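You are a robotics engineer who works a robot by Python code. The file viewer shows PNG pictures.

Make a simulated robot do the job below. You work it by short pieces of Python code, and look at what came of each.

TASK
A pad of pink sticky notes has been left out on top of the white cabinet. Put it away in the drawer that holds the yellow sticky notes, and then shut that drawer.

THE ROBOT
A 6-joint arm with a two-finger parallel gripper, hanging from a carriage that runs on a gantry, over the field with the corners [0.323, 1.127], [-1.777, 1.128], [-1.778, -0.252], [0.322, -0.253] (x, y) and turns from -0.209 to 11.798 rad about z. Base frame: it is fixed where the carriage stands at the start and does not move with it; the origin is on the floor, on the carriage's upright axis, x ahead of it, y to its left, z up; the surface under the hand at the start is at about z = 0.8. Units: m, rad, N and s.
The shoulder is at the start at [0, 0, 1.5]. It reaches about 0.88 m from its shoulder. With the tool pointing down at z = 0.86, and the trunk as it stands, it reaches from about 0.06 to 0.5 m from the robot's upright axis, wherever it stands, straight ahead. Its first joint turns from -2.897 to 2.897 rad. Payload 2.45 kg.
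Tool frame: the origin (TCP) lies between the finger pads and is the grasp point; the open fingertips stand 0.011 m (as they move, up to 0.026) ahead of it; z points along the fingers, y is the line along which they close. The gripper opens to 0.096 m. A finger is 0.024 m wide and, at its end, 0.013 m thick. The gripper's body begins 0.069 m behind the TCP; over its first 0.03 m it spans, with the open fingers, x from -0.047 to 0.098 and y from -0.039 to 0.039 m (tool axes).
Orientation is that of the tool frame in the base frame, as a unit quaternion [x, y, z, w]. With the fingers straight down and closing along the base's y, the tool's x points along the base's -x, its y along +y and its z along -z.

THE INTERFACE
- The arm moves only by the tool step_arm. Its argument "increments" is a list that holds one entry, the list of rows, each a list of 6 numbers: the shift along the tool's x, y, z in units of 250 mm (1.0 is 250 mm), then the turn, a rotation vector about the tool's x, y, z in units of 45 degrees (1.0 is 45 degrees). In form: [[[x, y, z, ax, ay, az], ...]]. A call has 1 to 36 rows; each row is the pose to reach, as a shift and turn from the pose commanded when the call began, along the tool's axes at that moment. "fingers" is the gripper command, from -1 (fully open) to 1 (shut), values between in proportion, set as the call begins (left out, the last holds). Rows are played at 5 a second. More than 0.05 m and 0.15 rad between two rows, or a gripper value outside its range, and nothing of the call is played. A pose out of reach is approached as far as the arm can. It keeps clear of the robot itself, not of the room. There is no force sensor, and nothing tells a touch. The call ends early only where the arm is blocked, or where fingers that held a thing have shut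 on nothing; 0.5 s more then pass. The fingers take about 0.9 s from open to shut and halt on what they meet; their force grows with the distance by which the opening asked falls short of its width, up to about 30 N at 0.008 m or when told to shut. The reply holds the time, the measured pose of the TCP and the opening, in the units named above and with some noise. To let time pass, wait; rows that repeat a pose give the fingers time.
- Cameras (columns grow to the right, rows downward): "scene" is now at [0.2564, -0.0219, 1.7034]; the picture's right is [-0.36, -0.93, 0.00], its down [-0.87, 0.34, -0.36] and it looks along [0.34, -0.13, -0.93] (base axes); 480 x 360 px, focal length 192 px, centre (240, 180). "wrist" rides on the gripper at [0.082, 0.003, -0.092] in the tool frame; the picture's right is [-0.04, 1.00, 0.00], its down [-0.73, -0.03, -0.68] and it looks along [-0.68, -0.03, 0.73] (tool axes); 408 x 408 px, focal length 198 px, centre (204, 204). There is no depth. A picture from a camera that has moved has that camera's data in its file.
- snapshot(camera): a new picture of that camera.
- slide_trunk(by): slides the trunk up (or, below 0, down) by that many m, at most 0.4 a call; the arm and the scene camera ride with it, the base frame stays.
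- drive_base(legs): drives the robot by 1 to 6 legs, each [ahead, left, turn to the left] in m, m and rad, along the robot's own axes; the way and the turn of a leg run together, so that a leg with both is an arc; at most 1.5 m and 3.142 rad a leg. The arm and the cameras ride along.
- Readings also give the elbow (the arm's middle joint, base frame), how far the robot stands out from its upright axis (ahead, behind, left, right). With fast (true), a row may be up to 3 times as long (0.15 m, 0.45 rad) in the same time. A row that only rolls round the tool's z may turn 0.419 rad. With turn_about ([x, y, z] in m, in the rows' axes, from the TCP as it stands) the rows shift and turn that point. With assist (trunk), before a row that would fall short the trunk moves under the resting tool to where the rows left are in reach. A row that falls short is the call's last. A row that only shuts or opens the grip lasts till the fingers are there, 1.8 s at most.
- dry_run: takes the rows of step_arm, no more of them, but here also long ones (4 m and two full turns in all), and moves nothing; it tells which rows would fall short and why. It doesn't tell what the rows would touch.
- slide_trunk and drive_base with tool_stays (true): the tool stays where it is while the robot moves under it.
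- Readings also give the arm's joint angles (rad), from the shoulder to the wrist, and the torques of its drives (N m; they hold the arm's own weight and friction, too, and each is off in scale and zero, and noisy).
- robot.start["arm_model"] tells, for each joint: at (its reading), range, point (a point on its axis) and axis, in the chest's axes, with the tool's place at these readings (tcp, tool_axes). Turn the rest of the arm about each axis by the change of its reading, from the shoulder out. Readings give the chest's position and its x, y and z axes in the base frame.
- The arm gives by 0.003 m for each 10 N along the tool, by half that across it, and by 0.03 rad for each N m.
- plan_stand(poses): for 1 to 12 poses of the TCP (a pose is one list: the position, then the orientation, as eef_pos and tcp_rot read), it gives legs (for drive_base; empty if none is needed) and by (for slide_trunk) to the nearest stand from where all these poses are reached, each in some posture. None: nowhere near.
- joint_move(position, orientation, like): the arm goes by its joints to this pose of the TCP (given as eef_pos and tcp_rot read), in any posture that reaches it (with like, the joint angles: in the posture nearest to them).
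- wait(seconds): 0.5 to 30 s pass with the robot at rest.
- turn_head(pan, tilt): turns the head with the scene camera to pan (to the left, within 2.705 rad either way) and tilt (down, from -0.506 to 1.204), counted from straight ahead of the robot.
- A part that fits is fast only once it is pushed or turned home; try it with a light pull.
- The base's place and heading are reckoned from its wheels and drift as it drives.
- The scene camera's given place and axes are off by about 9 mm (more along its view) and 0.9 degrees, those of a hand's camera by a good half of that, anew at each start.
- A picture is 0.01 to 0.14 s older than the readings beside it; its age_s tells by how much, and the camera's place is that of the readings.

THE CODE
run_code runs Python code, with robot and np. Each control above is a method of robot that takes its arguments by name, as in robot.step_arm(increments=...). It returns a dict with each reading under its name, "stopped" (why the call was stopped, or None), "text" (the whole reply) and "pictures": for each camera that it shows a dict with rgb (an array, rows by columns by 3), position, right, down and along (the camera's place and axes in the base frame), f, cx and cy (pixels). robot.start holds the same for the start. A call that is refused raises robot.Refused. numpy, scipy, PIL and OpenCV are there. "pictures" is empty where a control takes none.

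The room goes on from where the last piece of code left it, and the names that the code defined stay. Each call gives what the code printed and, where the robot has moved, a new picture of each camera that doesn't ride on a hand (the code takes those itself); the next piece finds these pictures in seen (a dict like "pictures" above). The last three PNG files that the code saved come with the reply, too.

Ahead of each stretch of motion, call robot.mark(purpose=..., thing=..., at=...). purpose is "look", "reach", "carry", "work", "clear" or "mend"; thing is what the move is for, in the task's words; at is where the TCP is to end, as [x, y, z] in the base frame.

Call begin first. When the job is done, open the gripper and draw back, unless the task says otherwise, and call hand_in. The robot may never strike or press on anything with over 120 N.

Request:
begin()

```text
The code runs in /workdir/runs/start0.
t: 0.0
eef_pos: [0.4356, -0.1422, 1.0602]
tcp_rot: [0.0, 1.0, 0.0, -0.001]
grip_width: 0.096
joint angles: [0.314, 0.386, 0.0, 1.623, 0.0, -2.009, -0.314]
joint torques: [-0.18, 13.78, 0.13, 5.68, -0.07, 0.03, 0.0]
elbow: [0.1569, -0.0501, 1.1856]
trunk travel left (down, up): [-0.454, 0.148]
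robot x, y, heading: [-0.0016, 0.0014, 0.004]
stands out: [0.484, 0.094, 0.103, 0.211]
chest position: [0.0006, -0.0017, 1.4997]
chest axes: [[1.0, 0.0, 0.0], [0.0, 1.0, 0.0], [0.0, 0.0, 1.0]]
head pan, tilt: [-0.37, 1.201]
at 0 s; pictures: scene
```

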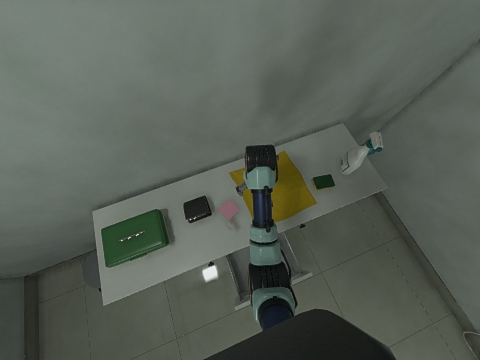

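```python
import json
from PIL import Image
s=robot.start
for k,v in s.items():
    if k!='pictures': print(k, v)
def save(p,name,scale=2):
    im=Image.fromarray(p['rgb']); im=im.resize((im.width*scale,im.height*scale),Image.LANCZOS); im.save(name)
r=robot.snapshot(camera='scene'); p=r['pictures']['scene']; print({k:v for k,v in p.items() if k!='rgb'}); save(p,'s0.png',3); s0=p
r=robot.snapshot(camera='wrist'); p=r['pictures']['wrist']; print({k:v for k,v in p.items() if k!='rgb'}); save(p,'w0.png'); w0=p
```

```text
stopped None
text t: 0.0
eef_pos: [0.4356, -0.1422, 1.0602]
tcp_rot: [0.0, 1.0, 0.0, -0.001]
grip_width: 0.096
joint angles: [0.314, 0.386, 0.0, 1.623, 0.0, -2.009, -0.314]
joint torques: [-0.18, 13.78, 0.13, 5.68, -0.07, 0.03, 0.0]
elbow: [0.1569, -0.0501, 1.1856]
trunk travel left (down, up): [-0.454, 0.148]
robot x, y, heading: [-0.0016, 0.0014, 0.004]
stands out: [0.484, 0.094, 0.103, 0.211]
chest position: [0.0006, -0.0017, 1.4997]
chest axes: [[1.0, 0.0, 0.0], [0.0, 1.0, 0.0], [0.0, 0.0, 1.0]]
head pan, tilt: [-0.37, 1.201]
t 0.0
eef_pos [0.4356, -0.1422, 1.0602]
tcp_rot [0.0, 1.0, 0.0, -0.001]
grip_width 0.096
joint angles [0.314, 0.386, 0.0, 1.623, 0.0, -2.009, -0.314]
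joint torques [-0.18, 13.78, 0.13, 5.68, -0.07, 0.03, 0.0]
elbow [0.1569, -0.0501, 1.1856]
trunk travel left (down, up) [-0.454, 0.148]
robot x, y, heading [-0.0016, 0.0014, 0.004]
stands out [0.484, 0.094, 0.103, 0.211]
chest position [0.0006, -0.0017, 1.4997]
chest axes [[1.0, 0.0, 0.0], [0.0, 1.0, 0.0], [0.0, 0.0, 1.0]]
head pan, tilt [-0.37, 1.201]
arm_model {'at': [0.31364, 0.38554, 0.0, 1.62316, 0.0, -2.0087, -0.31364], 'range': [[-2.86234, 2.86234], [-1.15192, 2.16421], [0.0, 0.0], [0.03491, 2.56563], [-2.86234, 2.86234], [-2.00713, 0.95993], [-3.00197, 3.00197]], 'point': [[0.0, 0.0, 0.1009], [0.0, 0.0, 0.0], [0.038, -0.0123, -0.0984], [0.1588, -0.0515, -0.3143], [0.2573, -0.0835, -0.3061], [0.4353, -0.1412, -0.2184], [0.4353, -0.1412, -0.2884]], 'axis': [[0.0, 0.0, -1.0], [-0.3086, -0.9512, 0.0], [0.0, 0.0, 0.0], [-0.3086, -0.9512, 0.0], [0.8614, -0.2795, 0.424], [-0.3086, -0.9512, 0.0], [0.0, -0.0001, -1.0]], 'slides': [False, False, False, False, False, False, False], 'tcp': [0.4353, -0.1412, -0.44], 'tool_axes': [[-1.0, 0.0001, 0.0], [0.0001, 1.0, -0.0001], [0.0, -0.0001, -1.0]]}
{'position': array([ 0.2564, -0.0219,  1.7034]), 'right': array([-0.3617, -0.9323,  0.    ]), 'down': array([-0.8689,  0.3371, -0.3624]), 'along': array([ 0.3378, -0.1311, -0.932 ]), 'f': 192.0, 'cx': 240.0, 'cy': 180.0, 'age_s': 0.118}
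{'position': array([ 0.3539, -0.1399,  1.1514]), 'right': array([ 0.0411,  0.9992, -0.0012]), 'down': array([ 0.7335, -0.0293,  0.679 ]), 'along': array([ 0.6785, -0.0287, -0.7341]), 'f': 198.1, 'cx': 204.0, 'cy': 204.0, 'age_s': 0.11}
at 0 s; pictures: s0.png, w0.png
```

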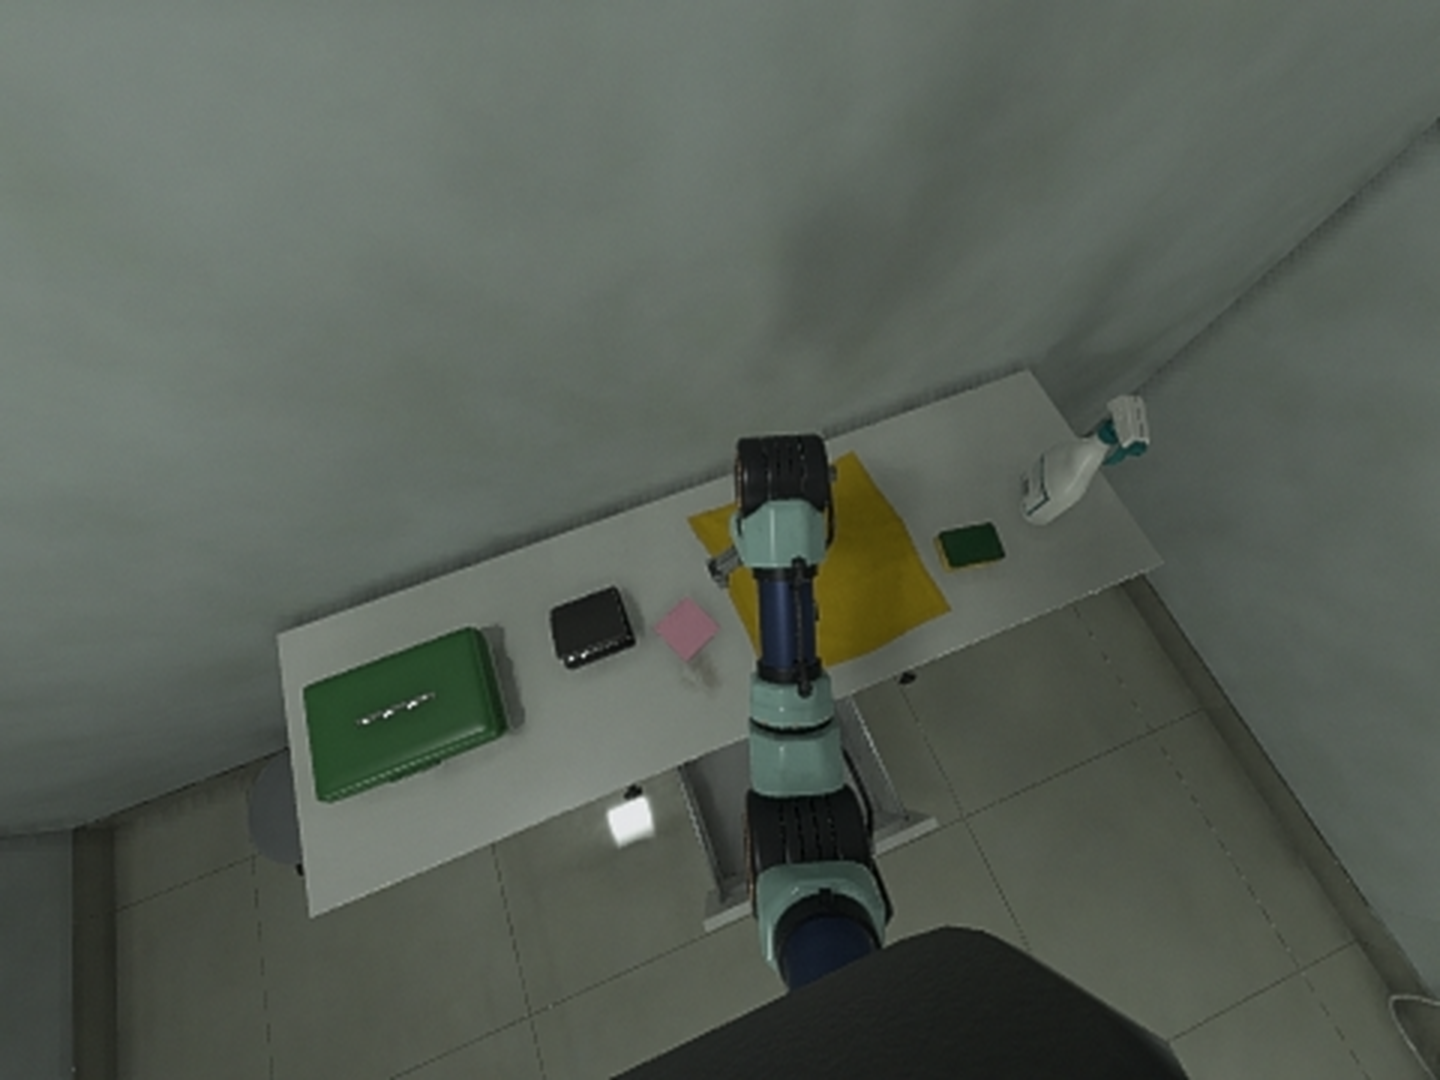

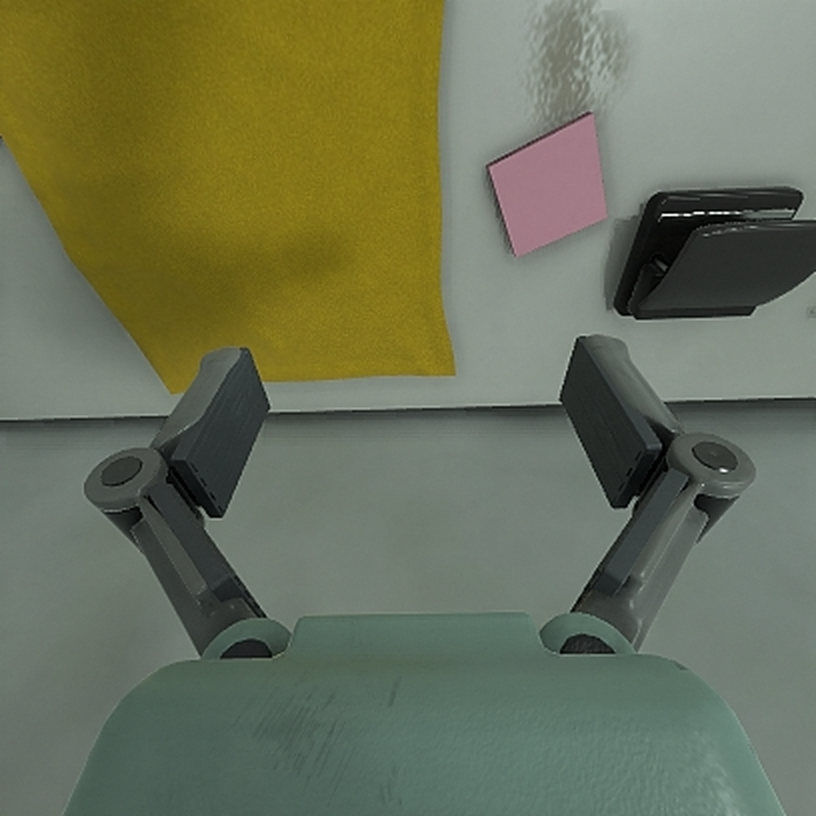

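```python
def ray(p,u,v):
    d=p['along']+p['right']*(u-p['cx'])/p['f']+p['down']*(v-p['cy'])/p['f']
    return np.array(p['position']),d/np.linalg.norm(d)
def onz(p,u,v,z,sc=1):
    o,d=ray(p,u/sc,v/sc); return o+d*(z-o[2])/d[2]
def onx(p,u,v,x,sc=1):
    o,d=ray(p,u/sc,v/sc); return o+d*(x-o[0])/d[0]
def proj(p,P):
    d=np.array(P)-p['position']; z=d@p['along']
    return np.array([p['cx']+p['f']*(d@p['right'])/z,p['cy']+p['f']*(d@p['down'])/z])
np.set_printoptions(precision=4,suppress=True)
for n,(u,v) in dict(FL=(310,916),BL=(277,634),BR=(1028,369),FR=(1163,562),p1=(688,597),p2=(718,627),p3=(686,660),p4=(655,627)).items(): print(n,onz(s0,u,v,0.8,3))
for n,(u,v) in dict(a=(488,167),b=(593,114),c=(607,216),d=(518,256)).items(): print(n,onz(w0,u,v,0.81,2))
for n,(u,v) in dict(dl=(706,930),dr=(938,822),k1=(632,792),k2=(907,678)).items(): print(n,[onz(s0,u,v,z,3) for z in (0.75,0.6,0.4,0.1)])
def crop(p,box,name,sc=8,gain=1):
    im=Image.fromarray(np.clip(p['rgb'].astype(float)*gain,0,255).astype(np.uint8)).crop(box); im.resize((im.width*sc,im.height*sc),Image.BICUBIC).save(name)
crop(s0,(190,190,340,330),'c.png',8,1.8)
```

```text
FL [0.2781 0.5599 0.8   ]
BL [0.6886 0.5623 0.8   ]
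BR [ 0.6973 -0.8215  0.8   ]
FR [ 0.2816 -0.8197  0.8   ]
p1 [ 0.5102 -0.0648  0.8   ]
p2 [ 0.4467 -0.0923  0.8   ]
p3 [ 0.4161 -0.0271  0.8   ]
p4 [0.4829 0.001  0.8   ]
a [ 0.4255 -0.0831  0.81  ]
b [ 0.3962 -0.0132  0.81  ]
c [0.4642 0.0165 0.81  ]
d [ 0.4941 -0.0507  0.81  ]
dl [array([0.0607, 0.0751, 0.75  ]), array([0.0299, 0.0904, 0.6   ]), array([-0.0112,  0.1107,  0.4   ]), array([-0.0728,  0.1413,  0.1   ])]
dr [array([ 0.0635, -0.296 ,  0.75  ]), array([ 0.0331, -0.3391,  0.6   ]), array([-0.0073, -0.3966,  0.4   ]), array([-0.068 , -0.4828,  0.1   ])]
k1 [array([0.2677, 0.1169, 0.75  ]), array([0.2695, 0.1388, 0.6   ]), array([0.2718, 0.1679, 0.4   ]), array([0.2754, 0.2116, 0.1   ])]
k2 [array([ 0.2678, -0.3522,  0.75  ]), array([ 0.2696, -0.4042,  0.6   ]), array([ 0.272 , -0.4735,  0.4   ]), array([ 0.2756, -0.5775,  0.1   ])]
at 0 s; pictures: c.png
```

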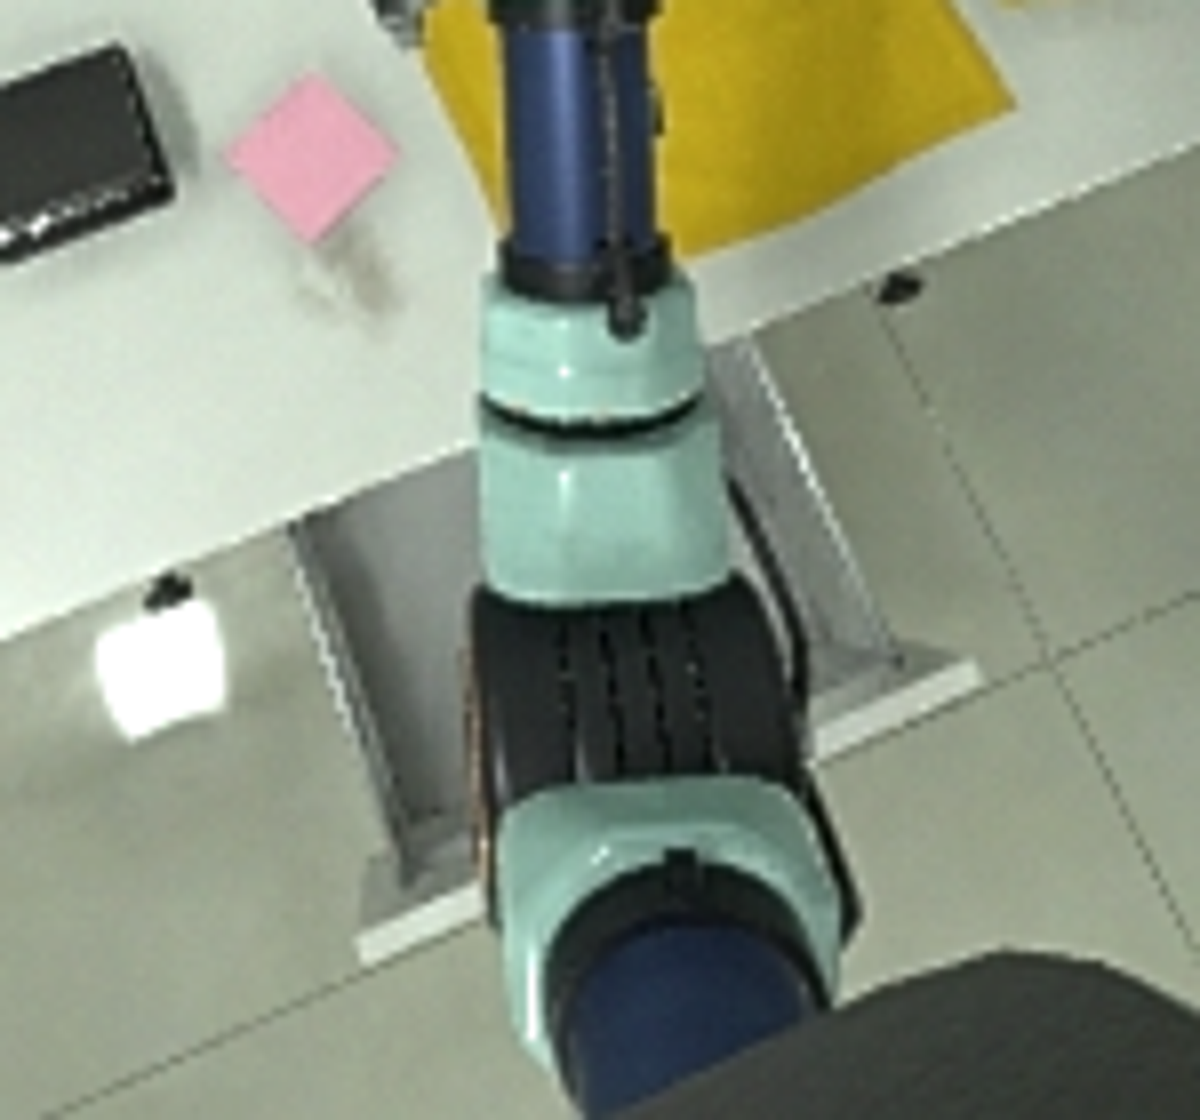

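```python
from scipy.spatial.transform import Rotation as Rot, Slerp
from scipy.optimize import least_squares
import cv2
am=robot.start['arm_model']
q0=np.array(am['at']); PT=np.array(am['point']); AX=np.array(am['axis']); RG=np.array(am['range'])
def fk(q,pts=False):
    R=np.eye(3); t=np.zeros(3); out=[]
    for i in range(7):
        out.append(R@PT[i]+t)
        if np.linalg.norm(AX[i])<0.5: continue
        Ri=Rot.from_rotvec(AX[i]/np.linalg.norm(AX[i])*(q[i]-q0[i])).as_matrix()
        t=R@(PT[i]-Ri@PT[i])+t; R=R@Ri
    P=R@np.array(am['tcp'])+t; RR=R@np.array(am['tool_axes']).T
    return (P,RR,out) if pts else (P,RR)
idx=[0,1,3,4,5,6]
def ik(P,R,chest,qi=q0,head=0):
    H=Rot.from_euler('z',head).as_matrix()
    P=H.T@(np.array(P)-chest); R=H.T@R
    def f(x):
        q=np.zeros(7); q[idx]=x; p,r=fk(q)
        return np.r_[p-P,0.3*Rot.from_matrix(r@R.T).as_rotvec()]
    s=least_squares(f,np.array(qi)[idx]); q=np.zeros(7); q[idx]=s.x
    return q,np.linalg.norm(s.fun),bool(np.all(q>=RG[:,0]-1e-3)&np.all(q<=RG[:,1]+1e-3))
Rdown=np.diag([-1.,1,-1])
def Ry(yaw,pitch=0): # yaw about base z ; pitch>0 leans the fingers toward +x
    return Rot.from_euler('z',yaw,degrees=True).as_matrix()@Rot.from_euler('y',-pitch,degrees=True).as_matrix()@Rdown
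for ch in ([0,0,1.5],[0,0,1.38],[-0.1,0,1.35],[-0.15,0,1.3],[-0.1,0.1,1.3],[-0.2,0,1.35]):
    print(ch)
    for P,R in (([0.445,-0.035,0.92],Ry(23)),([0.445,-0.035,0.82],Ry(23)),([0.2,-0.05,0.88],Ry(0)),([0.2,-0.05,0.62],Ry(0)),([0.0,-0.12,0.7],Ry(0,40)),([0.27,-0.12,0.7],Ry(0,40))):
        print('  ',P,*ik(P,R,np.array(ch)))
for n,(u,v) in dict(cl1=(440,100),cl2=(441,250),cl3=(455,375),hp1=(615,312),hp2=(655,192)).items(): print(n,onz(w0,u,v,0.80,2))
crop(w0,(230,40,330,140),'c.png',10,1.4)
```

```text
[0, 0, 1.5]
   [0.445, -0.035, 0.92] [ 0.0785  0.3076  0.      1.2775  0.0001 -1.5851 -0.48  ] 3.103932222077622e-10 True
   [0.445, -0.035, 0.82] [ 0.0785  0.4293  0.      0.7423  0.0001 -1.1716 -0.4801] 2.0918150674772903e-09 True
   [0.2, -0.05, 0.88] [ 0.2451 -0.3726  0.      1.8806  0.0001 -1.5081 -0.2452] 1.2937801923817317e-12 True
   [0.2, -0.05, 0.62] [ 0.2451  0.1951  0.      0.222   0.0002 -0.3989 -0.2454] 0.027332278055619965 True
   [0.0, -0.12, 0.7] [-0.7001 -0.5017  0.      0.4633  0.6717  0.7278  0.0372] 1.8344811779829107e-11 True
   [0.27, -0.12, 0.7] [ 0.7542  0.0254  0.      0.5313  1.5548 -0.4559 -2.1769] 7.262421134098334e-10 True
[0, 0, 1.38]
   [0.445, -0.035, 0.92] [ 0.0785  0.3382  0.      1.628   0.0001 -1.9662 -0.48  ] 1.617121436696092e-14 True
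   [0.445, -0.035, 0.82] [ 0.0785  0.3031  0.      1.3496  0.0001 -1.6527 -0.48  ] 4.034841916780464e-11 True
   [0.2, -0.05, 0.88] [ 0.2451 -0.3669  0.      2.2714  0.0001 -1.9045 -0.2452] 7.10951868755373e-13 True
   [0.2, -0.05, 0.62] [ 0.2451 -0.2098  0.      1.2527  0.0001 -1.0429 -0.2453] 4.936226418357251e-11 True
   [0.0, -0.12, 0.7] [-0.7004 -1.0107  0.      1.4434 -1.8636 -0.4475  2.4668] 4.605113260330571e-11 True
   [0.27, -0.12, 0.7] [ 0.7546 -0.3386  0.      1.4623  0.734  -0.7176 -1.2212] 3.4088928527780646e-10 True
[-0.1, 0, 1.35]
   [0.445, -0.035, 0.92] [ 0.0641  0.6536  0.      1.2021  0.0001 -1.8557 -0.4656] 2.507836711396658e-10 True
   [0.445, -0.035, 0.82] [ 0.0641  0.6529  0.      0.8752  0.0001 -1.5281 -0.4657] 8.179246860772218e-14 True
   [0.2, -0.05, 0.88] [ 0.1652 -0.0539  0.      2.1012  0.0001 -2.0474 -0.1653] 2.859278656001859e-10 False
   [0.2, -0.05, 0.62] [ 0.1652  0.0101  0.      1.1498  0.0001 -1.1599 -0.1654] 7.1897455469318885e-12 True
   [0.0, -0.12, 0.7] [ 1.9104 -0.5016  0.      1.6708  0.6552 -1.4684 -2.0815] 5.031930567729726e-09 True
   [0.27, -0.12, 0.7] [ 0.4852 -0.1649  0.      1.4341  0.4899 -0.6912 -0.7737] 5.969630667835531e-11 True
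[-0.15, 0, 1.3]
   [0.445, -0.035, 0.92] [ 0.0588  0.8647  0.      0.968   0.0001 -1.8328 -0.4603] 7.180848167350093e-14 True
   [0.445, -0.035, 0.82] [ 0.0588  0.8798  0.      0.6099  0.0001 -1.4897 -0.4603] 4.4586841747715354e-09 True
   [0.2, -0.05, 0.88] [ 0.1419  0.1389  0.      2.0526  0.0001 -2.1915 -0.142 ] 4.174720894184688e-12 False
   [0.2, -0.05, 0.62] [ 0.1419  0.0882  0.      1.2379  0.0001 -1.3261 -0.1421] 7.328786290768985e-08 True
   [0.0, -0.12, 0.7] [ 1.5075 -0.5807  0.      1.8882  0.7217 -1.3299 -1.6954] 5.79643861917306e-14 True
   [0.27, -0.12, 0.7] [ 0.408  -0.0873  0.      1.5318  0.3564 -0.8206 -0.5684] 6.496187964533287e-13 True
[-0.1, 0.1, 1.3]
   [0.445, -0.035, 0.92] [ 0.2428  0.7398  0.      1.2094  0.0001 -1.9493 -0.6443] 1.5069163554986603e-11 True
   [0.445, -0.035, 0.82] [ 0.2428  0.6984  0.      0.9565  0.0001 -1.655  -0.6443] 7.231854061080323e-10 True
   [0.2, -0.05, 0.88] [ 0.4637  0.0924  0.      2.1125  0.0001 -2.2049 -0.4637] 9.660593902658501e-12 False
   [0.2, -0.05, 0.62] [ 0.4637  0.0331  0.      1.304   0.0001 -1.3372 -0.4638] 4.651461760560416e-08 True
   [0.0, -0.12, 0.7] [ 1.7611 -0.3035  0.      1.7239  0.6832 -1.5764 -1.8128] 3.853441055949869e-10 True
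   [0.27, -0.12, 0.7] [ 0.7684 -0.0472  0.      1.49    0.5677 -0.9811 -0.9783] 3.113140492801804e-11 True
[-0.2, 0, 1.35]
   [0.445, -0.035, 0.92] [ 0.0542  1.1532  0.      0.222   0.0001 -1.3491 -0.4557] 0.013733787487499692 True
   [0.445, -0.035, 0.82] [ 0.0542  1.0107  0.      0.222   0.0001 -1.1522 -0.4558] 0.045106973591262894 True
   [0.2, -0.05, 0.88] [ 0.1244  0.213   0.      1.7751  0.0001 -1.9881 -0.1244] 6.570381398884177e-14 True
   [0.2, -0.05, 0.62] [ 0.1244  0.3827  0.      0.6225  0.0001 -1.0052 -0.1246] 1.522053472187555e-12 True
   [0.0, -0.12, 0.7] [ 1.1232 -0.4873  0.      1.6638  0.7678 -0.9872 -1.5   ] 8.168182815789165e-13 True
   [0.27, -0.12, 0.7] [ 0.3511  0.1027  0.      1.1419  0.3939 -0.6144 -0.601 ] 2.048084378884803e-11 True
cl1 [ 0.385  -0.1191  0.8   ]
cl2 [ 0.4901 -0.1167  0.8   ]
cl3 [ 0.6304 -0.0989  0.8   ]
hp1 [0.558  0.0557 0.8   ]
hp2 [0.4506 0.0541 0.8   ]
at 0 s; pictures: c.png
```

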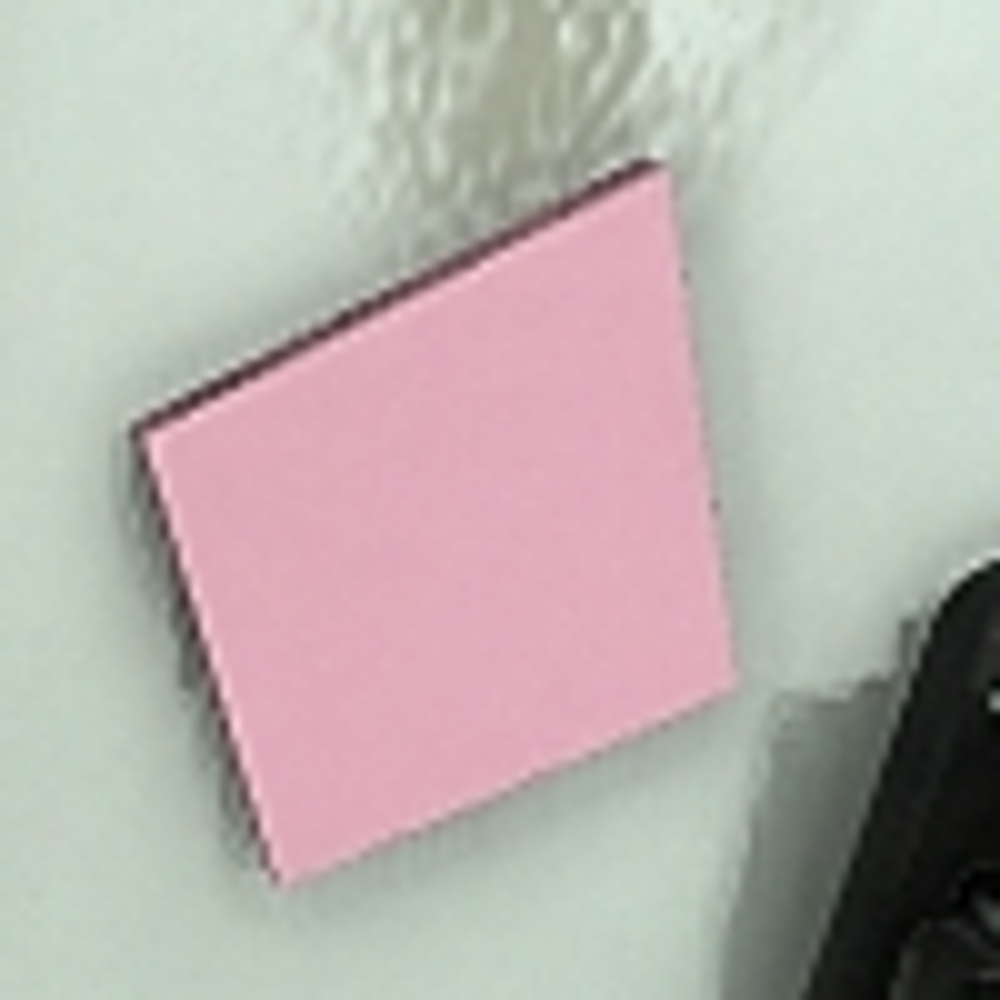

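```python
last=robot.start
def pose(r=None):
    r=r or last
    return np.array(r['eef_pos']),Rot.from_quat(r['tcp_rot']).as_matrix()
def rows_from(poses,P0,R0):
    return [list(map(float,np.r_[R0.T@(P-P0)/0.25,Rot.from_matrix(R0.T@R).as_rotvec()/(np.pi/4)])) for P,R in poses]
def ease(n):
    t=np.arange(1,n+1)/n; return 0.5-0.5*np.cos(np.pi*t)
def line(P1,R1,n,P0=None,R0=None):
    if P0 is None: P0,R0=pose()
    sl=Slerp([0,1],Rot.from_matrix([R0,R1]))
    return [(P0+(np.array(P1)-P0)*s,sl(min(s,1)).as_matrix()) for s in ease(n)]
def show(r):
    print({k:r[k] for k in ('stopped','t','eef_pos','tcp_rot','grip_width','joint angles','joint torques','chest position','robot x, y, heading') if k in r})
def play(poses,fingers=None,**kw):
    global last
    P0,R0=pose()
    a=dict(increments=[rows_from(poses,P0,R0)],**kw)
    if fingers is not None: a['fingers']=fingers
    last=robot.step_arm(**a); show(last); return last
def dry(poses):
    P0,R0=pose(); print(robot.dry_run(increments=[rows_from(poses,P0,R0)])['text'])
def snap(c): return robot.snapshot(camera=c)['pictures'][c]
tgt=[0.445,-0.034,0.89]
pl=line(tgt,Ry(23),10)
dry(pl)
robot.mark(purpose='reach',thing='pad of pink sticky notes',at=tgt)
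r=play(pl,fingers=-1)
w1=snap('wrist'); s1=snap('scene'); save(w1,'w1.png'); crop(s1,(190,190,340,330),'c.png',8,1.8)
```

```text
every row is in reach
{'stopped': None, 't': 2.4, 'eef_pos': [0.4443, -0.0329, 0.8903], 'tcp_rot': [-0.197, 0.98, -0.002, 0.0], 'grip_width': 0.096, 'joint angles': [0.072, 0.321, 0.0, 1.159, -0.002, -1.482, -0.468], 'joint torques': [-0.12, 12.56, 0.07, 6.2, -0.01, 0.03, 0.03], 'chest position': [0.0006, -0.0017, 1.4997], 'robot x, y, heading': [-0.0016, 0.0014, 0.004]}
at 2 s; pictures: scene, w1.png, c.png
```

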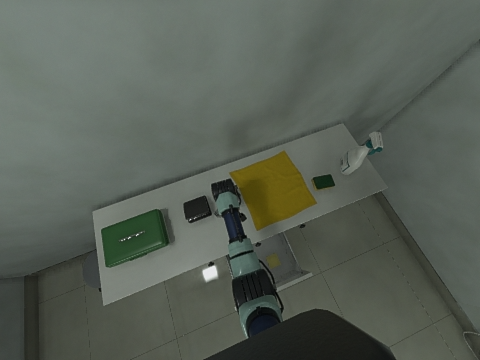

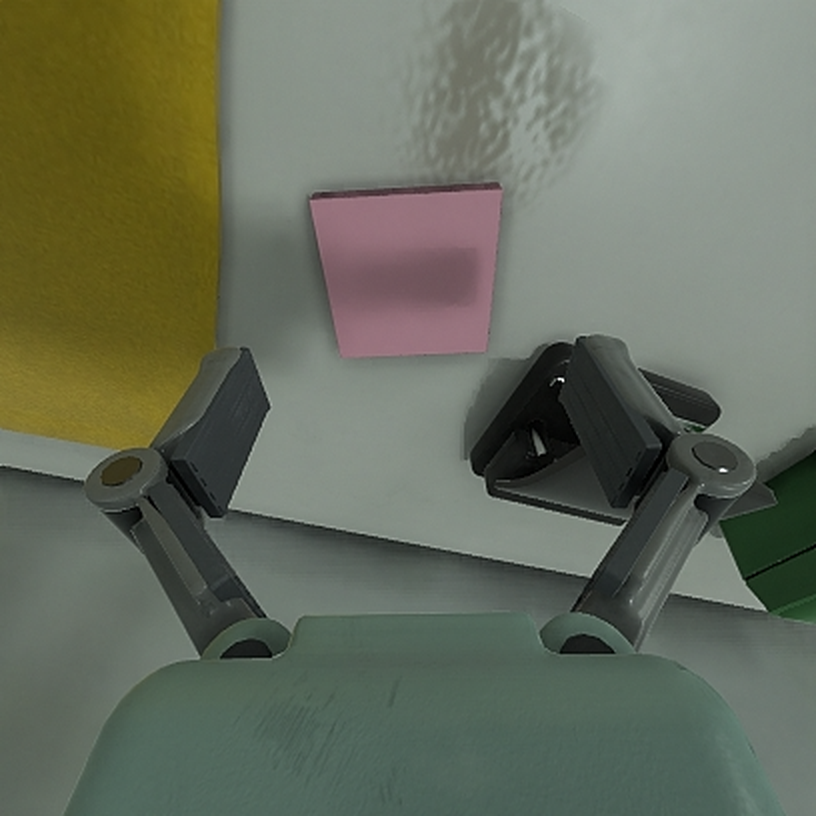

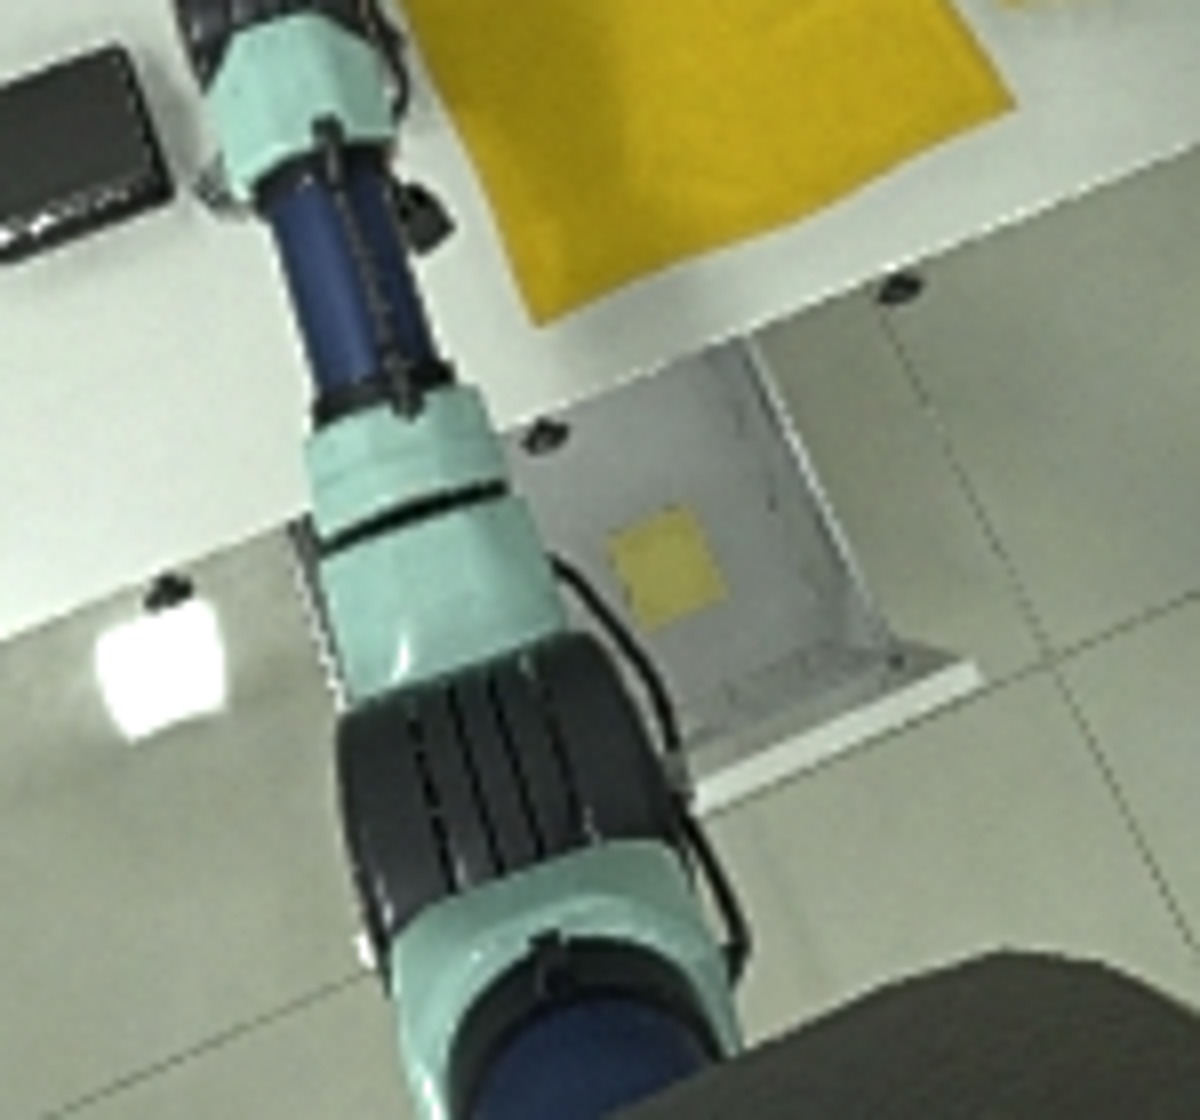

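```python
from scipy.ndimage import map_coordinates
def edge_fit(img,A,B,w=3,n=30,m=0.12):
    A=np.array(A,float);B=np.array(B,float); d=(B-A)/np.linalg.norm(B-A); nn=np.array([-d[1],d[0]])
    ss=np.arange(-w,w+.01,0.1); pts=[]
    for t in np.linspace(m,1-m,n):
        c=A+(B-A)*t; xy=c[None]+ss[:,None]*nn
        v=map_coordinates(img,[xy[:,1]-.5,xy[:,0]-.5],order=3,mode='nearest'); g=np.abs(np.gradient(v))
        pts.append(c+nn*ss[np.argmax(g)])
    l=cv2.fitLine(np.array(pts,np.float32),cv2.DIST_HUBER,0,.01,.01).ravel()
    return np.cross([l[2],l[3],1],[l[2]+l[0],l[3]+l[1],1])
def quad(img,C,**k):
    L=[edge_fit(img,C[i],C[(i+1)%4],**k) for i in range(4)]
    o=[np.cross(L[i-1],L[i]) for i in range(4)]; return np.array([x[:2]/x[2] for x in o])
def pinkness(p):
    a=p['rgb'].astype(float); return a[...,0]-a[...,1]
Q0=quad(pinkness(w0),[(244.8,83.5),(297,56.5),(304,109),(258.2,128.5)],w=2)
Q1=quad(pinkness(w1),[(154.5,100),(251,94.5),(243,176),(170.5,178.5)],w=2)
print(Q0,Q1)
def tri(rs):
    A=sum(np.eye(3)-np.outer(d,d) for o,d in rs); b=sum((np.eye(3)-np.outer(d,d))@o for o,d in rs)
    X=np.linalg.solve(A,b); return X,[float(np.linalg.norm(np.cross(X-o,d))) for o,d in rs]
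X=[]
for a,b in zip(Q0,Q1):
    x,e=tri([ray(w0,*a),ray(w1,*b)]); X.append(x); print(x,e)
X=np.array(X); print(X.mean(0),np.linalg.norm(X-np.roll(X,1,0),axis=1))
for z in (0.805,0.81,0.815):
    for p,Q in ((w0,Q0),(w1,Q1)):
        Y=np.array([onz(p,*q,z) for q in Q]); e=np.roll(Y,-1,0)-Y; print(z,Y.mean(0),np.linalg.norm(e,axis=1),np.degrees(np.arctan2(e[:,1],e[:,0]))%90)
a=s1['rgb'].astype(float); yel=a[...,0]/2+a[...,1]/2-a[...,2]
QY=quad(yel,[(266,257),(276.3,253),(281,264.5),(270.5,268.8)],w=2); print(QY)
for z in (0.6,0.5,0.45,0.4,0.35):
    Y=np.array([onz(s1,*q,z) for q in QY]); e=np.roll(Y,-1,0)-Y; print(z,Y.mean(0),np.linalg.norm(e,axis=1))
crop(w1,(140,80,270,190),'c.png',8,1.4)
crop(w1,(70,160,150,270),'c1.png',9,2)
crop(w1,(270,155,350,265),'c2.png',9,2)
```

```text
[[243.8738  82.9351]
 [296.7423  54.6425]
 [303.7209 108.9821]
 [257.4406 129.2716]] [[154.468   99.5824]
 [251.766   94.2266]
 [243.5329 176.0638]
 [170.2845 179.2365]]
[ 0.424  -0.0839  0.8132] [9.841371313844651e-05, 9.84137131385233e-05]
[ 0.3934 -0.0151  0.8145] [0.00039664892010457244, 0.0003966489201045356]
[0.4662 0.0179 0.8084] [0.00012723363883011024, 0.00012723363883016832]
[ 0.4955 -0.0537  0.8113] [0.00030014728618877576, 0.0003001472861887649]
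[ 0.4448 -0.0337  0.8119] [0.0776 0.0754 0.0802 0.0774]
0.805 [ 0.4464 -0.0316  0.805 ] [0.0775 0.0797 0.0778 0.0787] [24.1059 23.1848 23.3995 22.967 ]
0.805 [ 0.4475 -0.0329  0.805 ] [0.0793 0.0795 0.0796 0.0798] [23.3335 23.3865 23.539  23.1765]
0.81 [ 0.4451 -0.0332  0.81  ] [0.0764 0.0785 0.0767 0.0776] [24.1059 23.1848 23.3995 22.967 ]
0.81 [ 0.4452 -0.0337  0.81  ] [0.077  0.0772 0.0773 0.0775] [23.3335 23.3865 23.539  23.1765]
0.815 [ 0.4437 -0.0347  0.815 ] [0.0753 0.0774 0.0756 0.0765] [24.1059 23.1848 23.3995 22.967 ]
0.815 [ 0.443  -0.0345  0.815 ] [0.0748 0.075  0.0751 0.0753] [23.3335 23.3865 23.539  23.1765]
[[265.6228 257.6262]
 [276.1939 252.8752]
 [280.7413 264.4509]
 [270.4101 269.1094]]
0.6 [ 0.1637 -0.1748  0.6   ] [0.0626 0.0604 0.06   0.0599]
0.5 [ 0.1553 -0.1886  0.5   ] [0.0683 0.0659 0.0654 0.0654]
0.45 [ 0.1511 -0.1955  0.45  ] [0.0711 0.0686 0.0681 0.0681]
0.4 [ 0.1469 -0.2025  0.4   ] [0.0739 0.0714 0.0708 0.0708]
0.35 [ 0.1427 -0.2094  0.35  ] [0.0768 0.0741 0.0736 0.0735]
at 2 s; pictures: c.png, c1.png, c2.png
```

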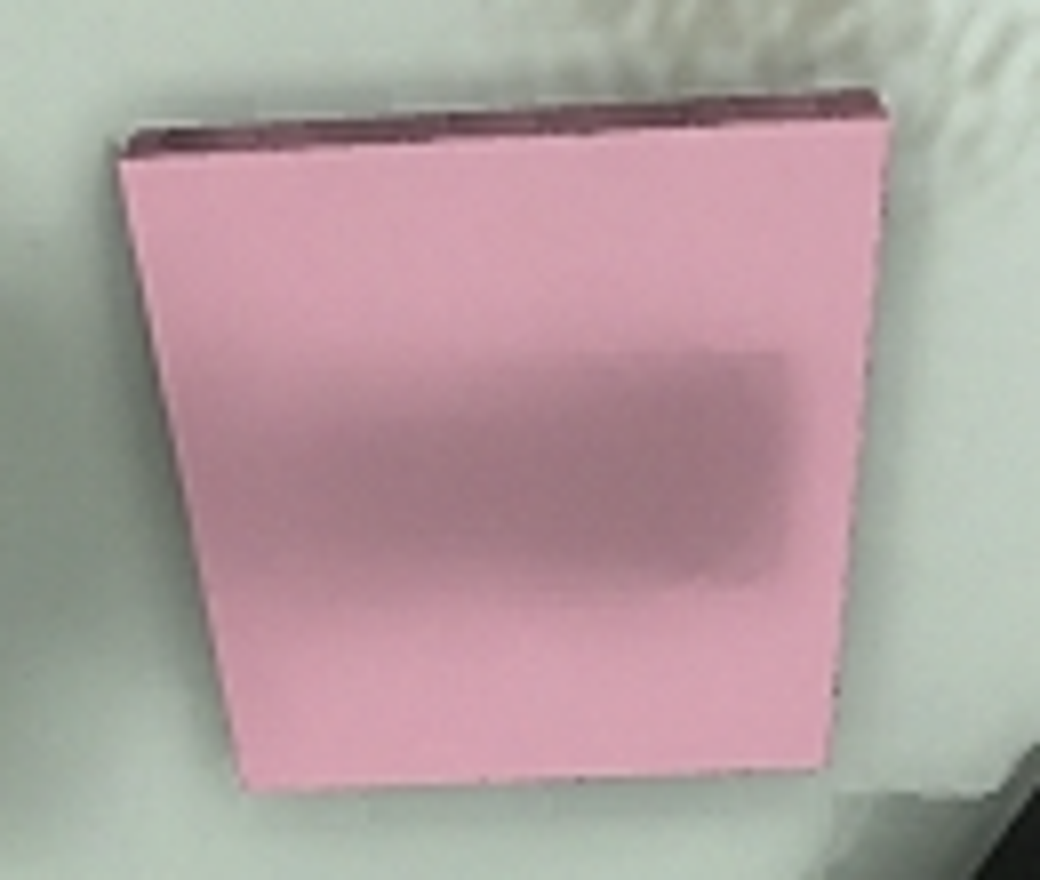

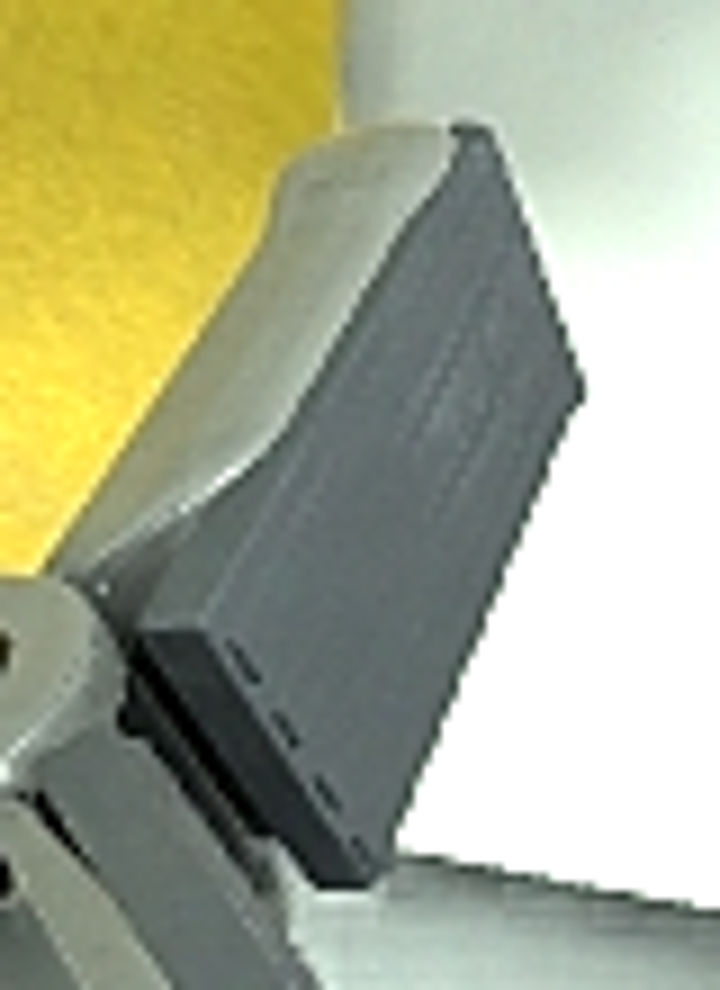

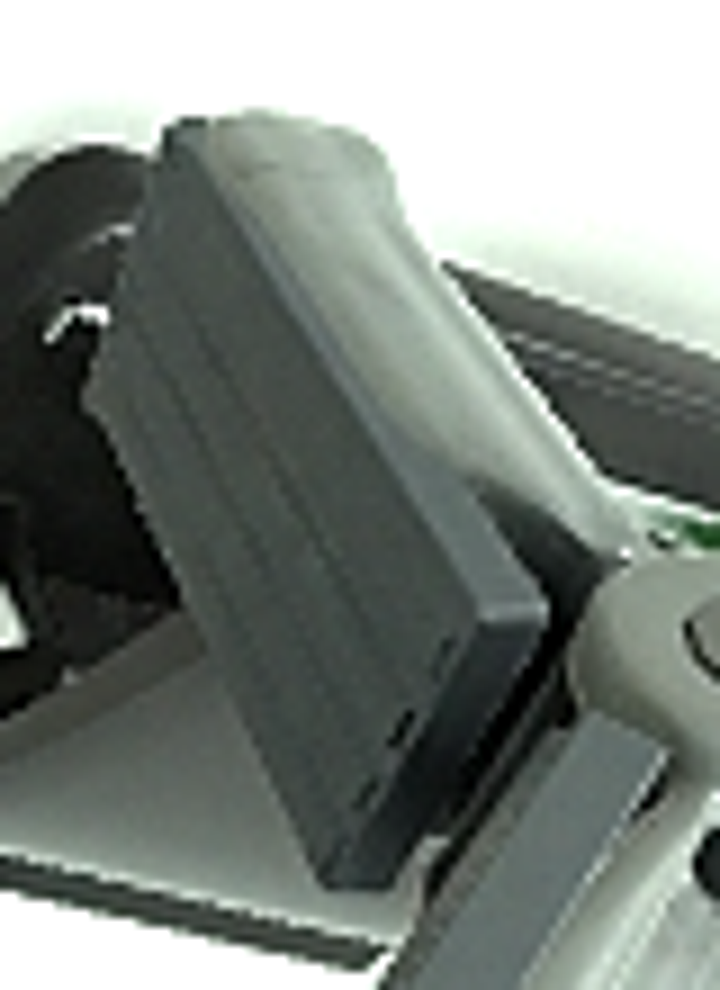

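```python
P,R=pose()
wt=dict(position=R.T@(w1['position']-P),right=R.T@w1['right'],down=R.T@w1['down'],along=R.T@w1['along'],f=w1['f'],cx=204,cy=204)
print(wt)
for (u,v),y in (((124.7,173.9),-.048),((135.3,203.6),-.048),((93,230),-.048),((112,258.5),-.048),((288.1,168.6),.048),((279.1,199.4),.048),((323.5,224),.048),((305.5,253.5),.048)):
    o,d=ray(wt,u,v); print(o+d*(y-o[1])/d[1])
# thickness
top=onz(w1,140+500/8,80+138/8,0.812)
o,d=ray(w1,140+500/8,80+108/8); n=np.array([np.cos(.405),np.sin(.405),0]); print(top,o+d*((top-o)@n)/(d@n))
```

```text
{'position': array([ 0.0819,  0.0014, -0.0922]), 'right': array([-0.04  ,  0.9992, -0.0016]), 'down': array([-0.735 , -0.0304, -0.6775]), 'along': array([-0.677 , -0.0259,  0.7356]), 'f': 198.1, 'cx': 204, 'cy': 204}
[ 0.0175 -0.048   0.0061]
[-0.0059 -0.048   0.0055]
[ 0.019 -0.048 -0.038]
[-0.0034 -0.048  -0.0378]
[0.0169 0.048  0.0066]
[-0.0072  0.048   0.0068]
[ 0.0188  0.048  -0.0381]
[-0.004   0.048  -0.0371]
[ 0.4095 -0.0492  0.812 ] [ 0.4095 -0.0493  0.801 ]
at 2 s; pictures: none, as the robot has not moved
```

```python
G=[0.449,-0.032,0.8195]
robot.mark(purpose='reach',thing='pad of pink sticky notes',at=G)
r=play(line(G,Ry(23.3),6))
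w2=snap('wrist'); save(w2,'w2.png')
```

```text
{'stopped': None, 't': 3.9, 'eef_pos': [0.4494, -0.0301, 0.8202], 'tcp_rot': [-0.205, 0.979, 0.002, -0.001], 'grip_width': 0.096, 'joint angles': [0.072, 0.456, 0.0, 0.696, 0.007, -1.154, -0.487], 'joint torques': [0.08, 13.82, 0.05, 5.02, -0.07, -0.04, 0.02], 'chest position': [0.0007, -0.0017, 1.4997], 'robot x, y, heading': [-0.0016, 0.0014, 0.004]}
at 4 s; pictures: scene, w2.png
```

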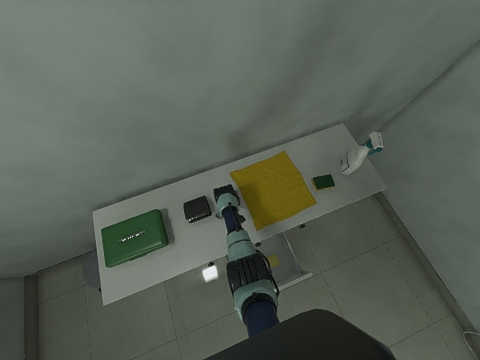

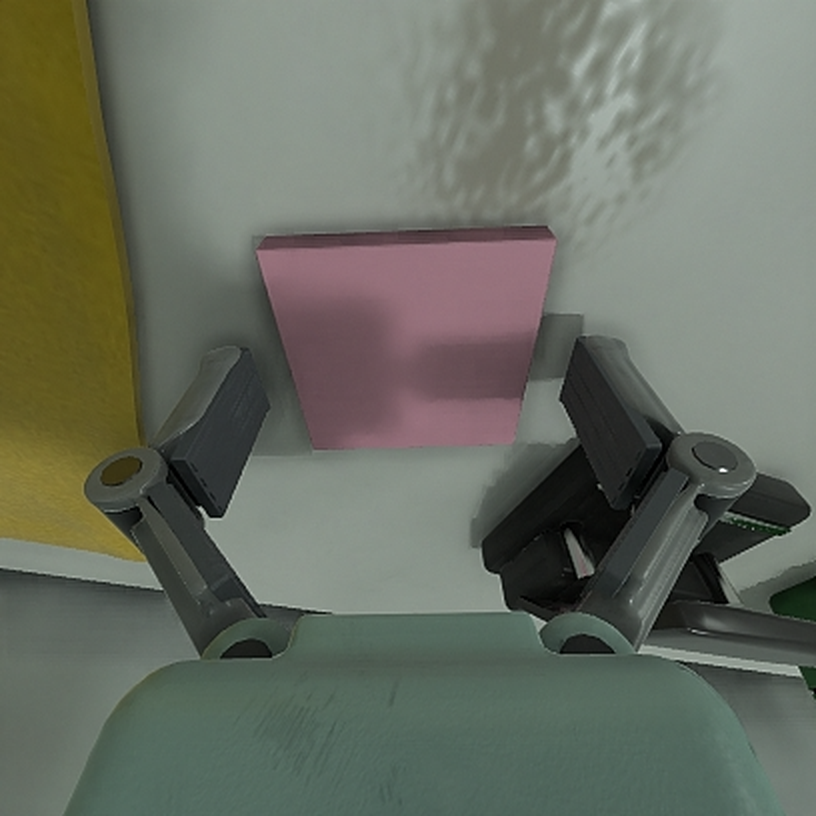

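```python
Q2=quad(pinkness(w2),[(128.5,125.5),(278,119),(256.5,221.5),(157,225)],w=2); print(Q2)
for z in (0.002,0.005,0.008,0.011):
    Y=np.array([onz(wt,*q,z) for q in Q2]); e=np.roll(Y,-1,0)-Y; print(z,Y.mean(0),np.linalg.norm(e,axis=1))
for a,b,c in zip(Q0,Q1,Q2): print(tri([ray(w0,*a),ray(w1,*b),ray(w2,*c)]))
```

```text
[[127.5478 125.301 ]
 [278.9977 119.4743]
 [256.6462 222.2594]
 [156.7447 225.0043]]
0.002 [ 0.0116 -0.0008  0.002 ] [0.0711 0.071  0.0711 0.0711]
0.005 [ 0.0093 -0.0008  0.005 ] [0.0733 0.0732 0.0734 0.0734]
0.008 [ 0.0071 -0.0009  0.008 ] [0.0756 0.0755 0.0757 0.0757]
0.011 [ 0.0049 -0.001   0.011 ] [0.0779 0.0778 0.0779 0.0779]
(array([ 0.4252, -0.0835,  0.8076]), [0.0005075098282609571, 0.001257304291380542, 0.0008962892233050392])
(array([ 0.3934, -0.0142,  0.8121]), [0.0001830425238079034, 0.0007356854457524858, 0.0006893916765041376])
(array([0.4669, 0.0194, 0.8062]), [0.00032423334226286307, 0.0008465124193628419, 0.001154008203452058])
(array([ 0.4978, -0.0526,  0.8066]), [0.000450236283592784, 0.0012968464573469862, 0.0008832686750141686])
at 4 s; pictures: none, as the robot has not moved
```

```python
P,R=pose()
robot.mark(purpose='reach',thing='pad of pink sticky notes',at=list(P+[0,0,-0.002]))
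r=play([(P+[0,0,-0.002],R)]*3,fingers=1)
w3=snap('wrist'); save(w3,'w3.png')
```

```text
{'stopped': None, 't': 5.1, 'eef_pos': [0.4495, -0.031, 0.8192], 'tcp_rot': [-0.206, 0.979, 0.0, 0.0], 'grip_width': 0.076, 'joint angles': [0.07, 0.461, 0.0, 0.686, 0.003, -1.145, -0.485], 'joint torques': [-1.18, 12.36, 0.05, 3.99, 0.33, 0.45, 0.02], 'chest position': [0.0006, -0.002, 1.4997], 'robot x, y, heading': [-0.0016, 0.0014, 0.004]}
at 5 s; pictures: scene, w3.png
```

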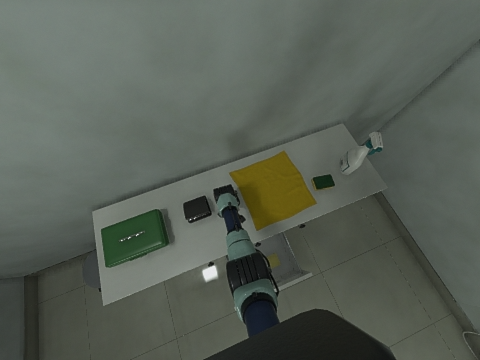

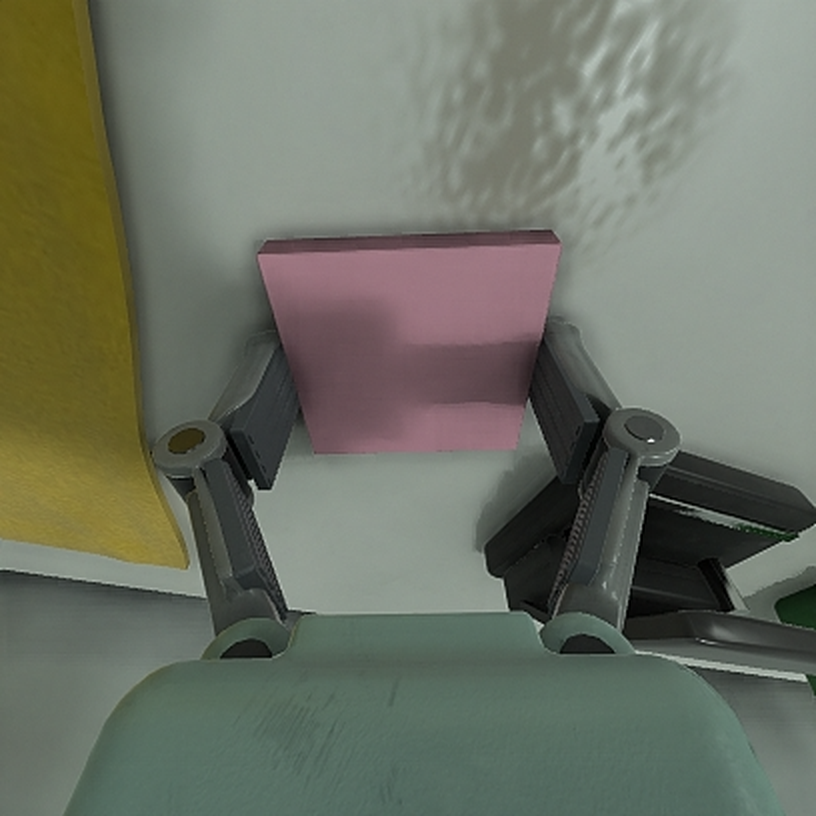

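```python
print('hand cam corners',[np.linalg.norm(onz(s1,u,v,0.98)[:2]-[0.4443+0.011,-0.0329-0.012]) for u,v in ((244.4,221.3),(246.9,218.1))])
def bez(C,n,R0,R1,rs=(0,1)):
    from scipy.interpolate import BSpline
    C=np.array(C,float); k=min(3,len(C)-1)
    kn=np.r_[[0]*k,np.linspace(0,1,len(C)-k+1),[1]*k]
    pts=BSpline(kn,C,k)(np.linspace(0,1,400)); L=np.r_[0,np.cumsum(np.linalg.norm(np.diff(pts,axis=0),axis=1))]; L/=L[-1]
    sl=Slerp([0,1],Rot.from_matrix([R0,R1]))
    return [(np.array([np.interp(s,L,pts[:,i]) for i in range(3)]),sl(float(np.clip((s-rs[0])/(rs[1]-rs[0]),0,1))).as_matrix()) for s in ease(n)]
P,R=pose()
T=[0.17,-0.05,0.79]
pl=bez([P,P+[0,0,0.06],[0.40,-0.035,0.89],[0.24,-0.047,0.89],[0.17,-0.05,0.87],T],18,R,Ry(0),(0.15,0.9))
for p_,r_ in pl[::3]: print(p_)
dry(pl)
robot.mark(purpose='carry',thing='pad of pink sticky notes',at=T)
r=play(pl)
w4=snap('wrist'); save(w4,'w4.png'); s4=snap('scene'); crop(s4,(190,190,340,330),'c.png',8,1.8)
```

```text
hand cam corners [np.float64(0.10262622763576539), np.float64(0.10089784756896554)]
[ 0.4495 -0.031   0.8221]
[ 0.4414 -0.0317  0.8634]
[ 0.3673 -0.0374  0.8883]
[ 0.2676 -0.0446  0.8868]
[ 0.1852 -0.0493  0.8566]
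[ 0.1703 -0.05    0.8017]
every row is in reach
{'stopped': None, 't': 9.0, 'eef_pos': [0.1696, -0.0506, 0.7874], 'tcp_rot': [0.001, 1.0, 0.0, 0.002], 'grip_width': 0.076, 'joint angles': [0.291, -0.365, 0.0, 1.555, 0.003, -1.187, -0.291], 'joint torques': [-0.54, 0.37, 0.22, 5.42, -0.15, 0.12, 0.04], 'chest position': [0.0006, -0.0017, 1.4997], 'robot x, y, heading': [-0.0016, 0.0014, 0.004]}
at 9 s; pictures: scene, w4.png, c.png
```

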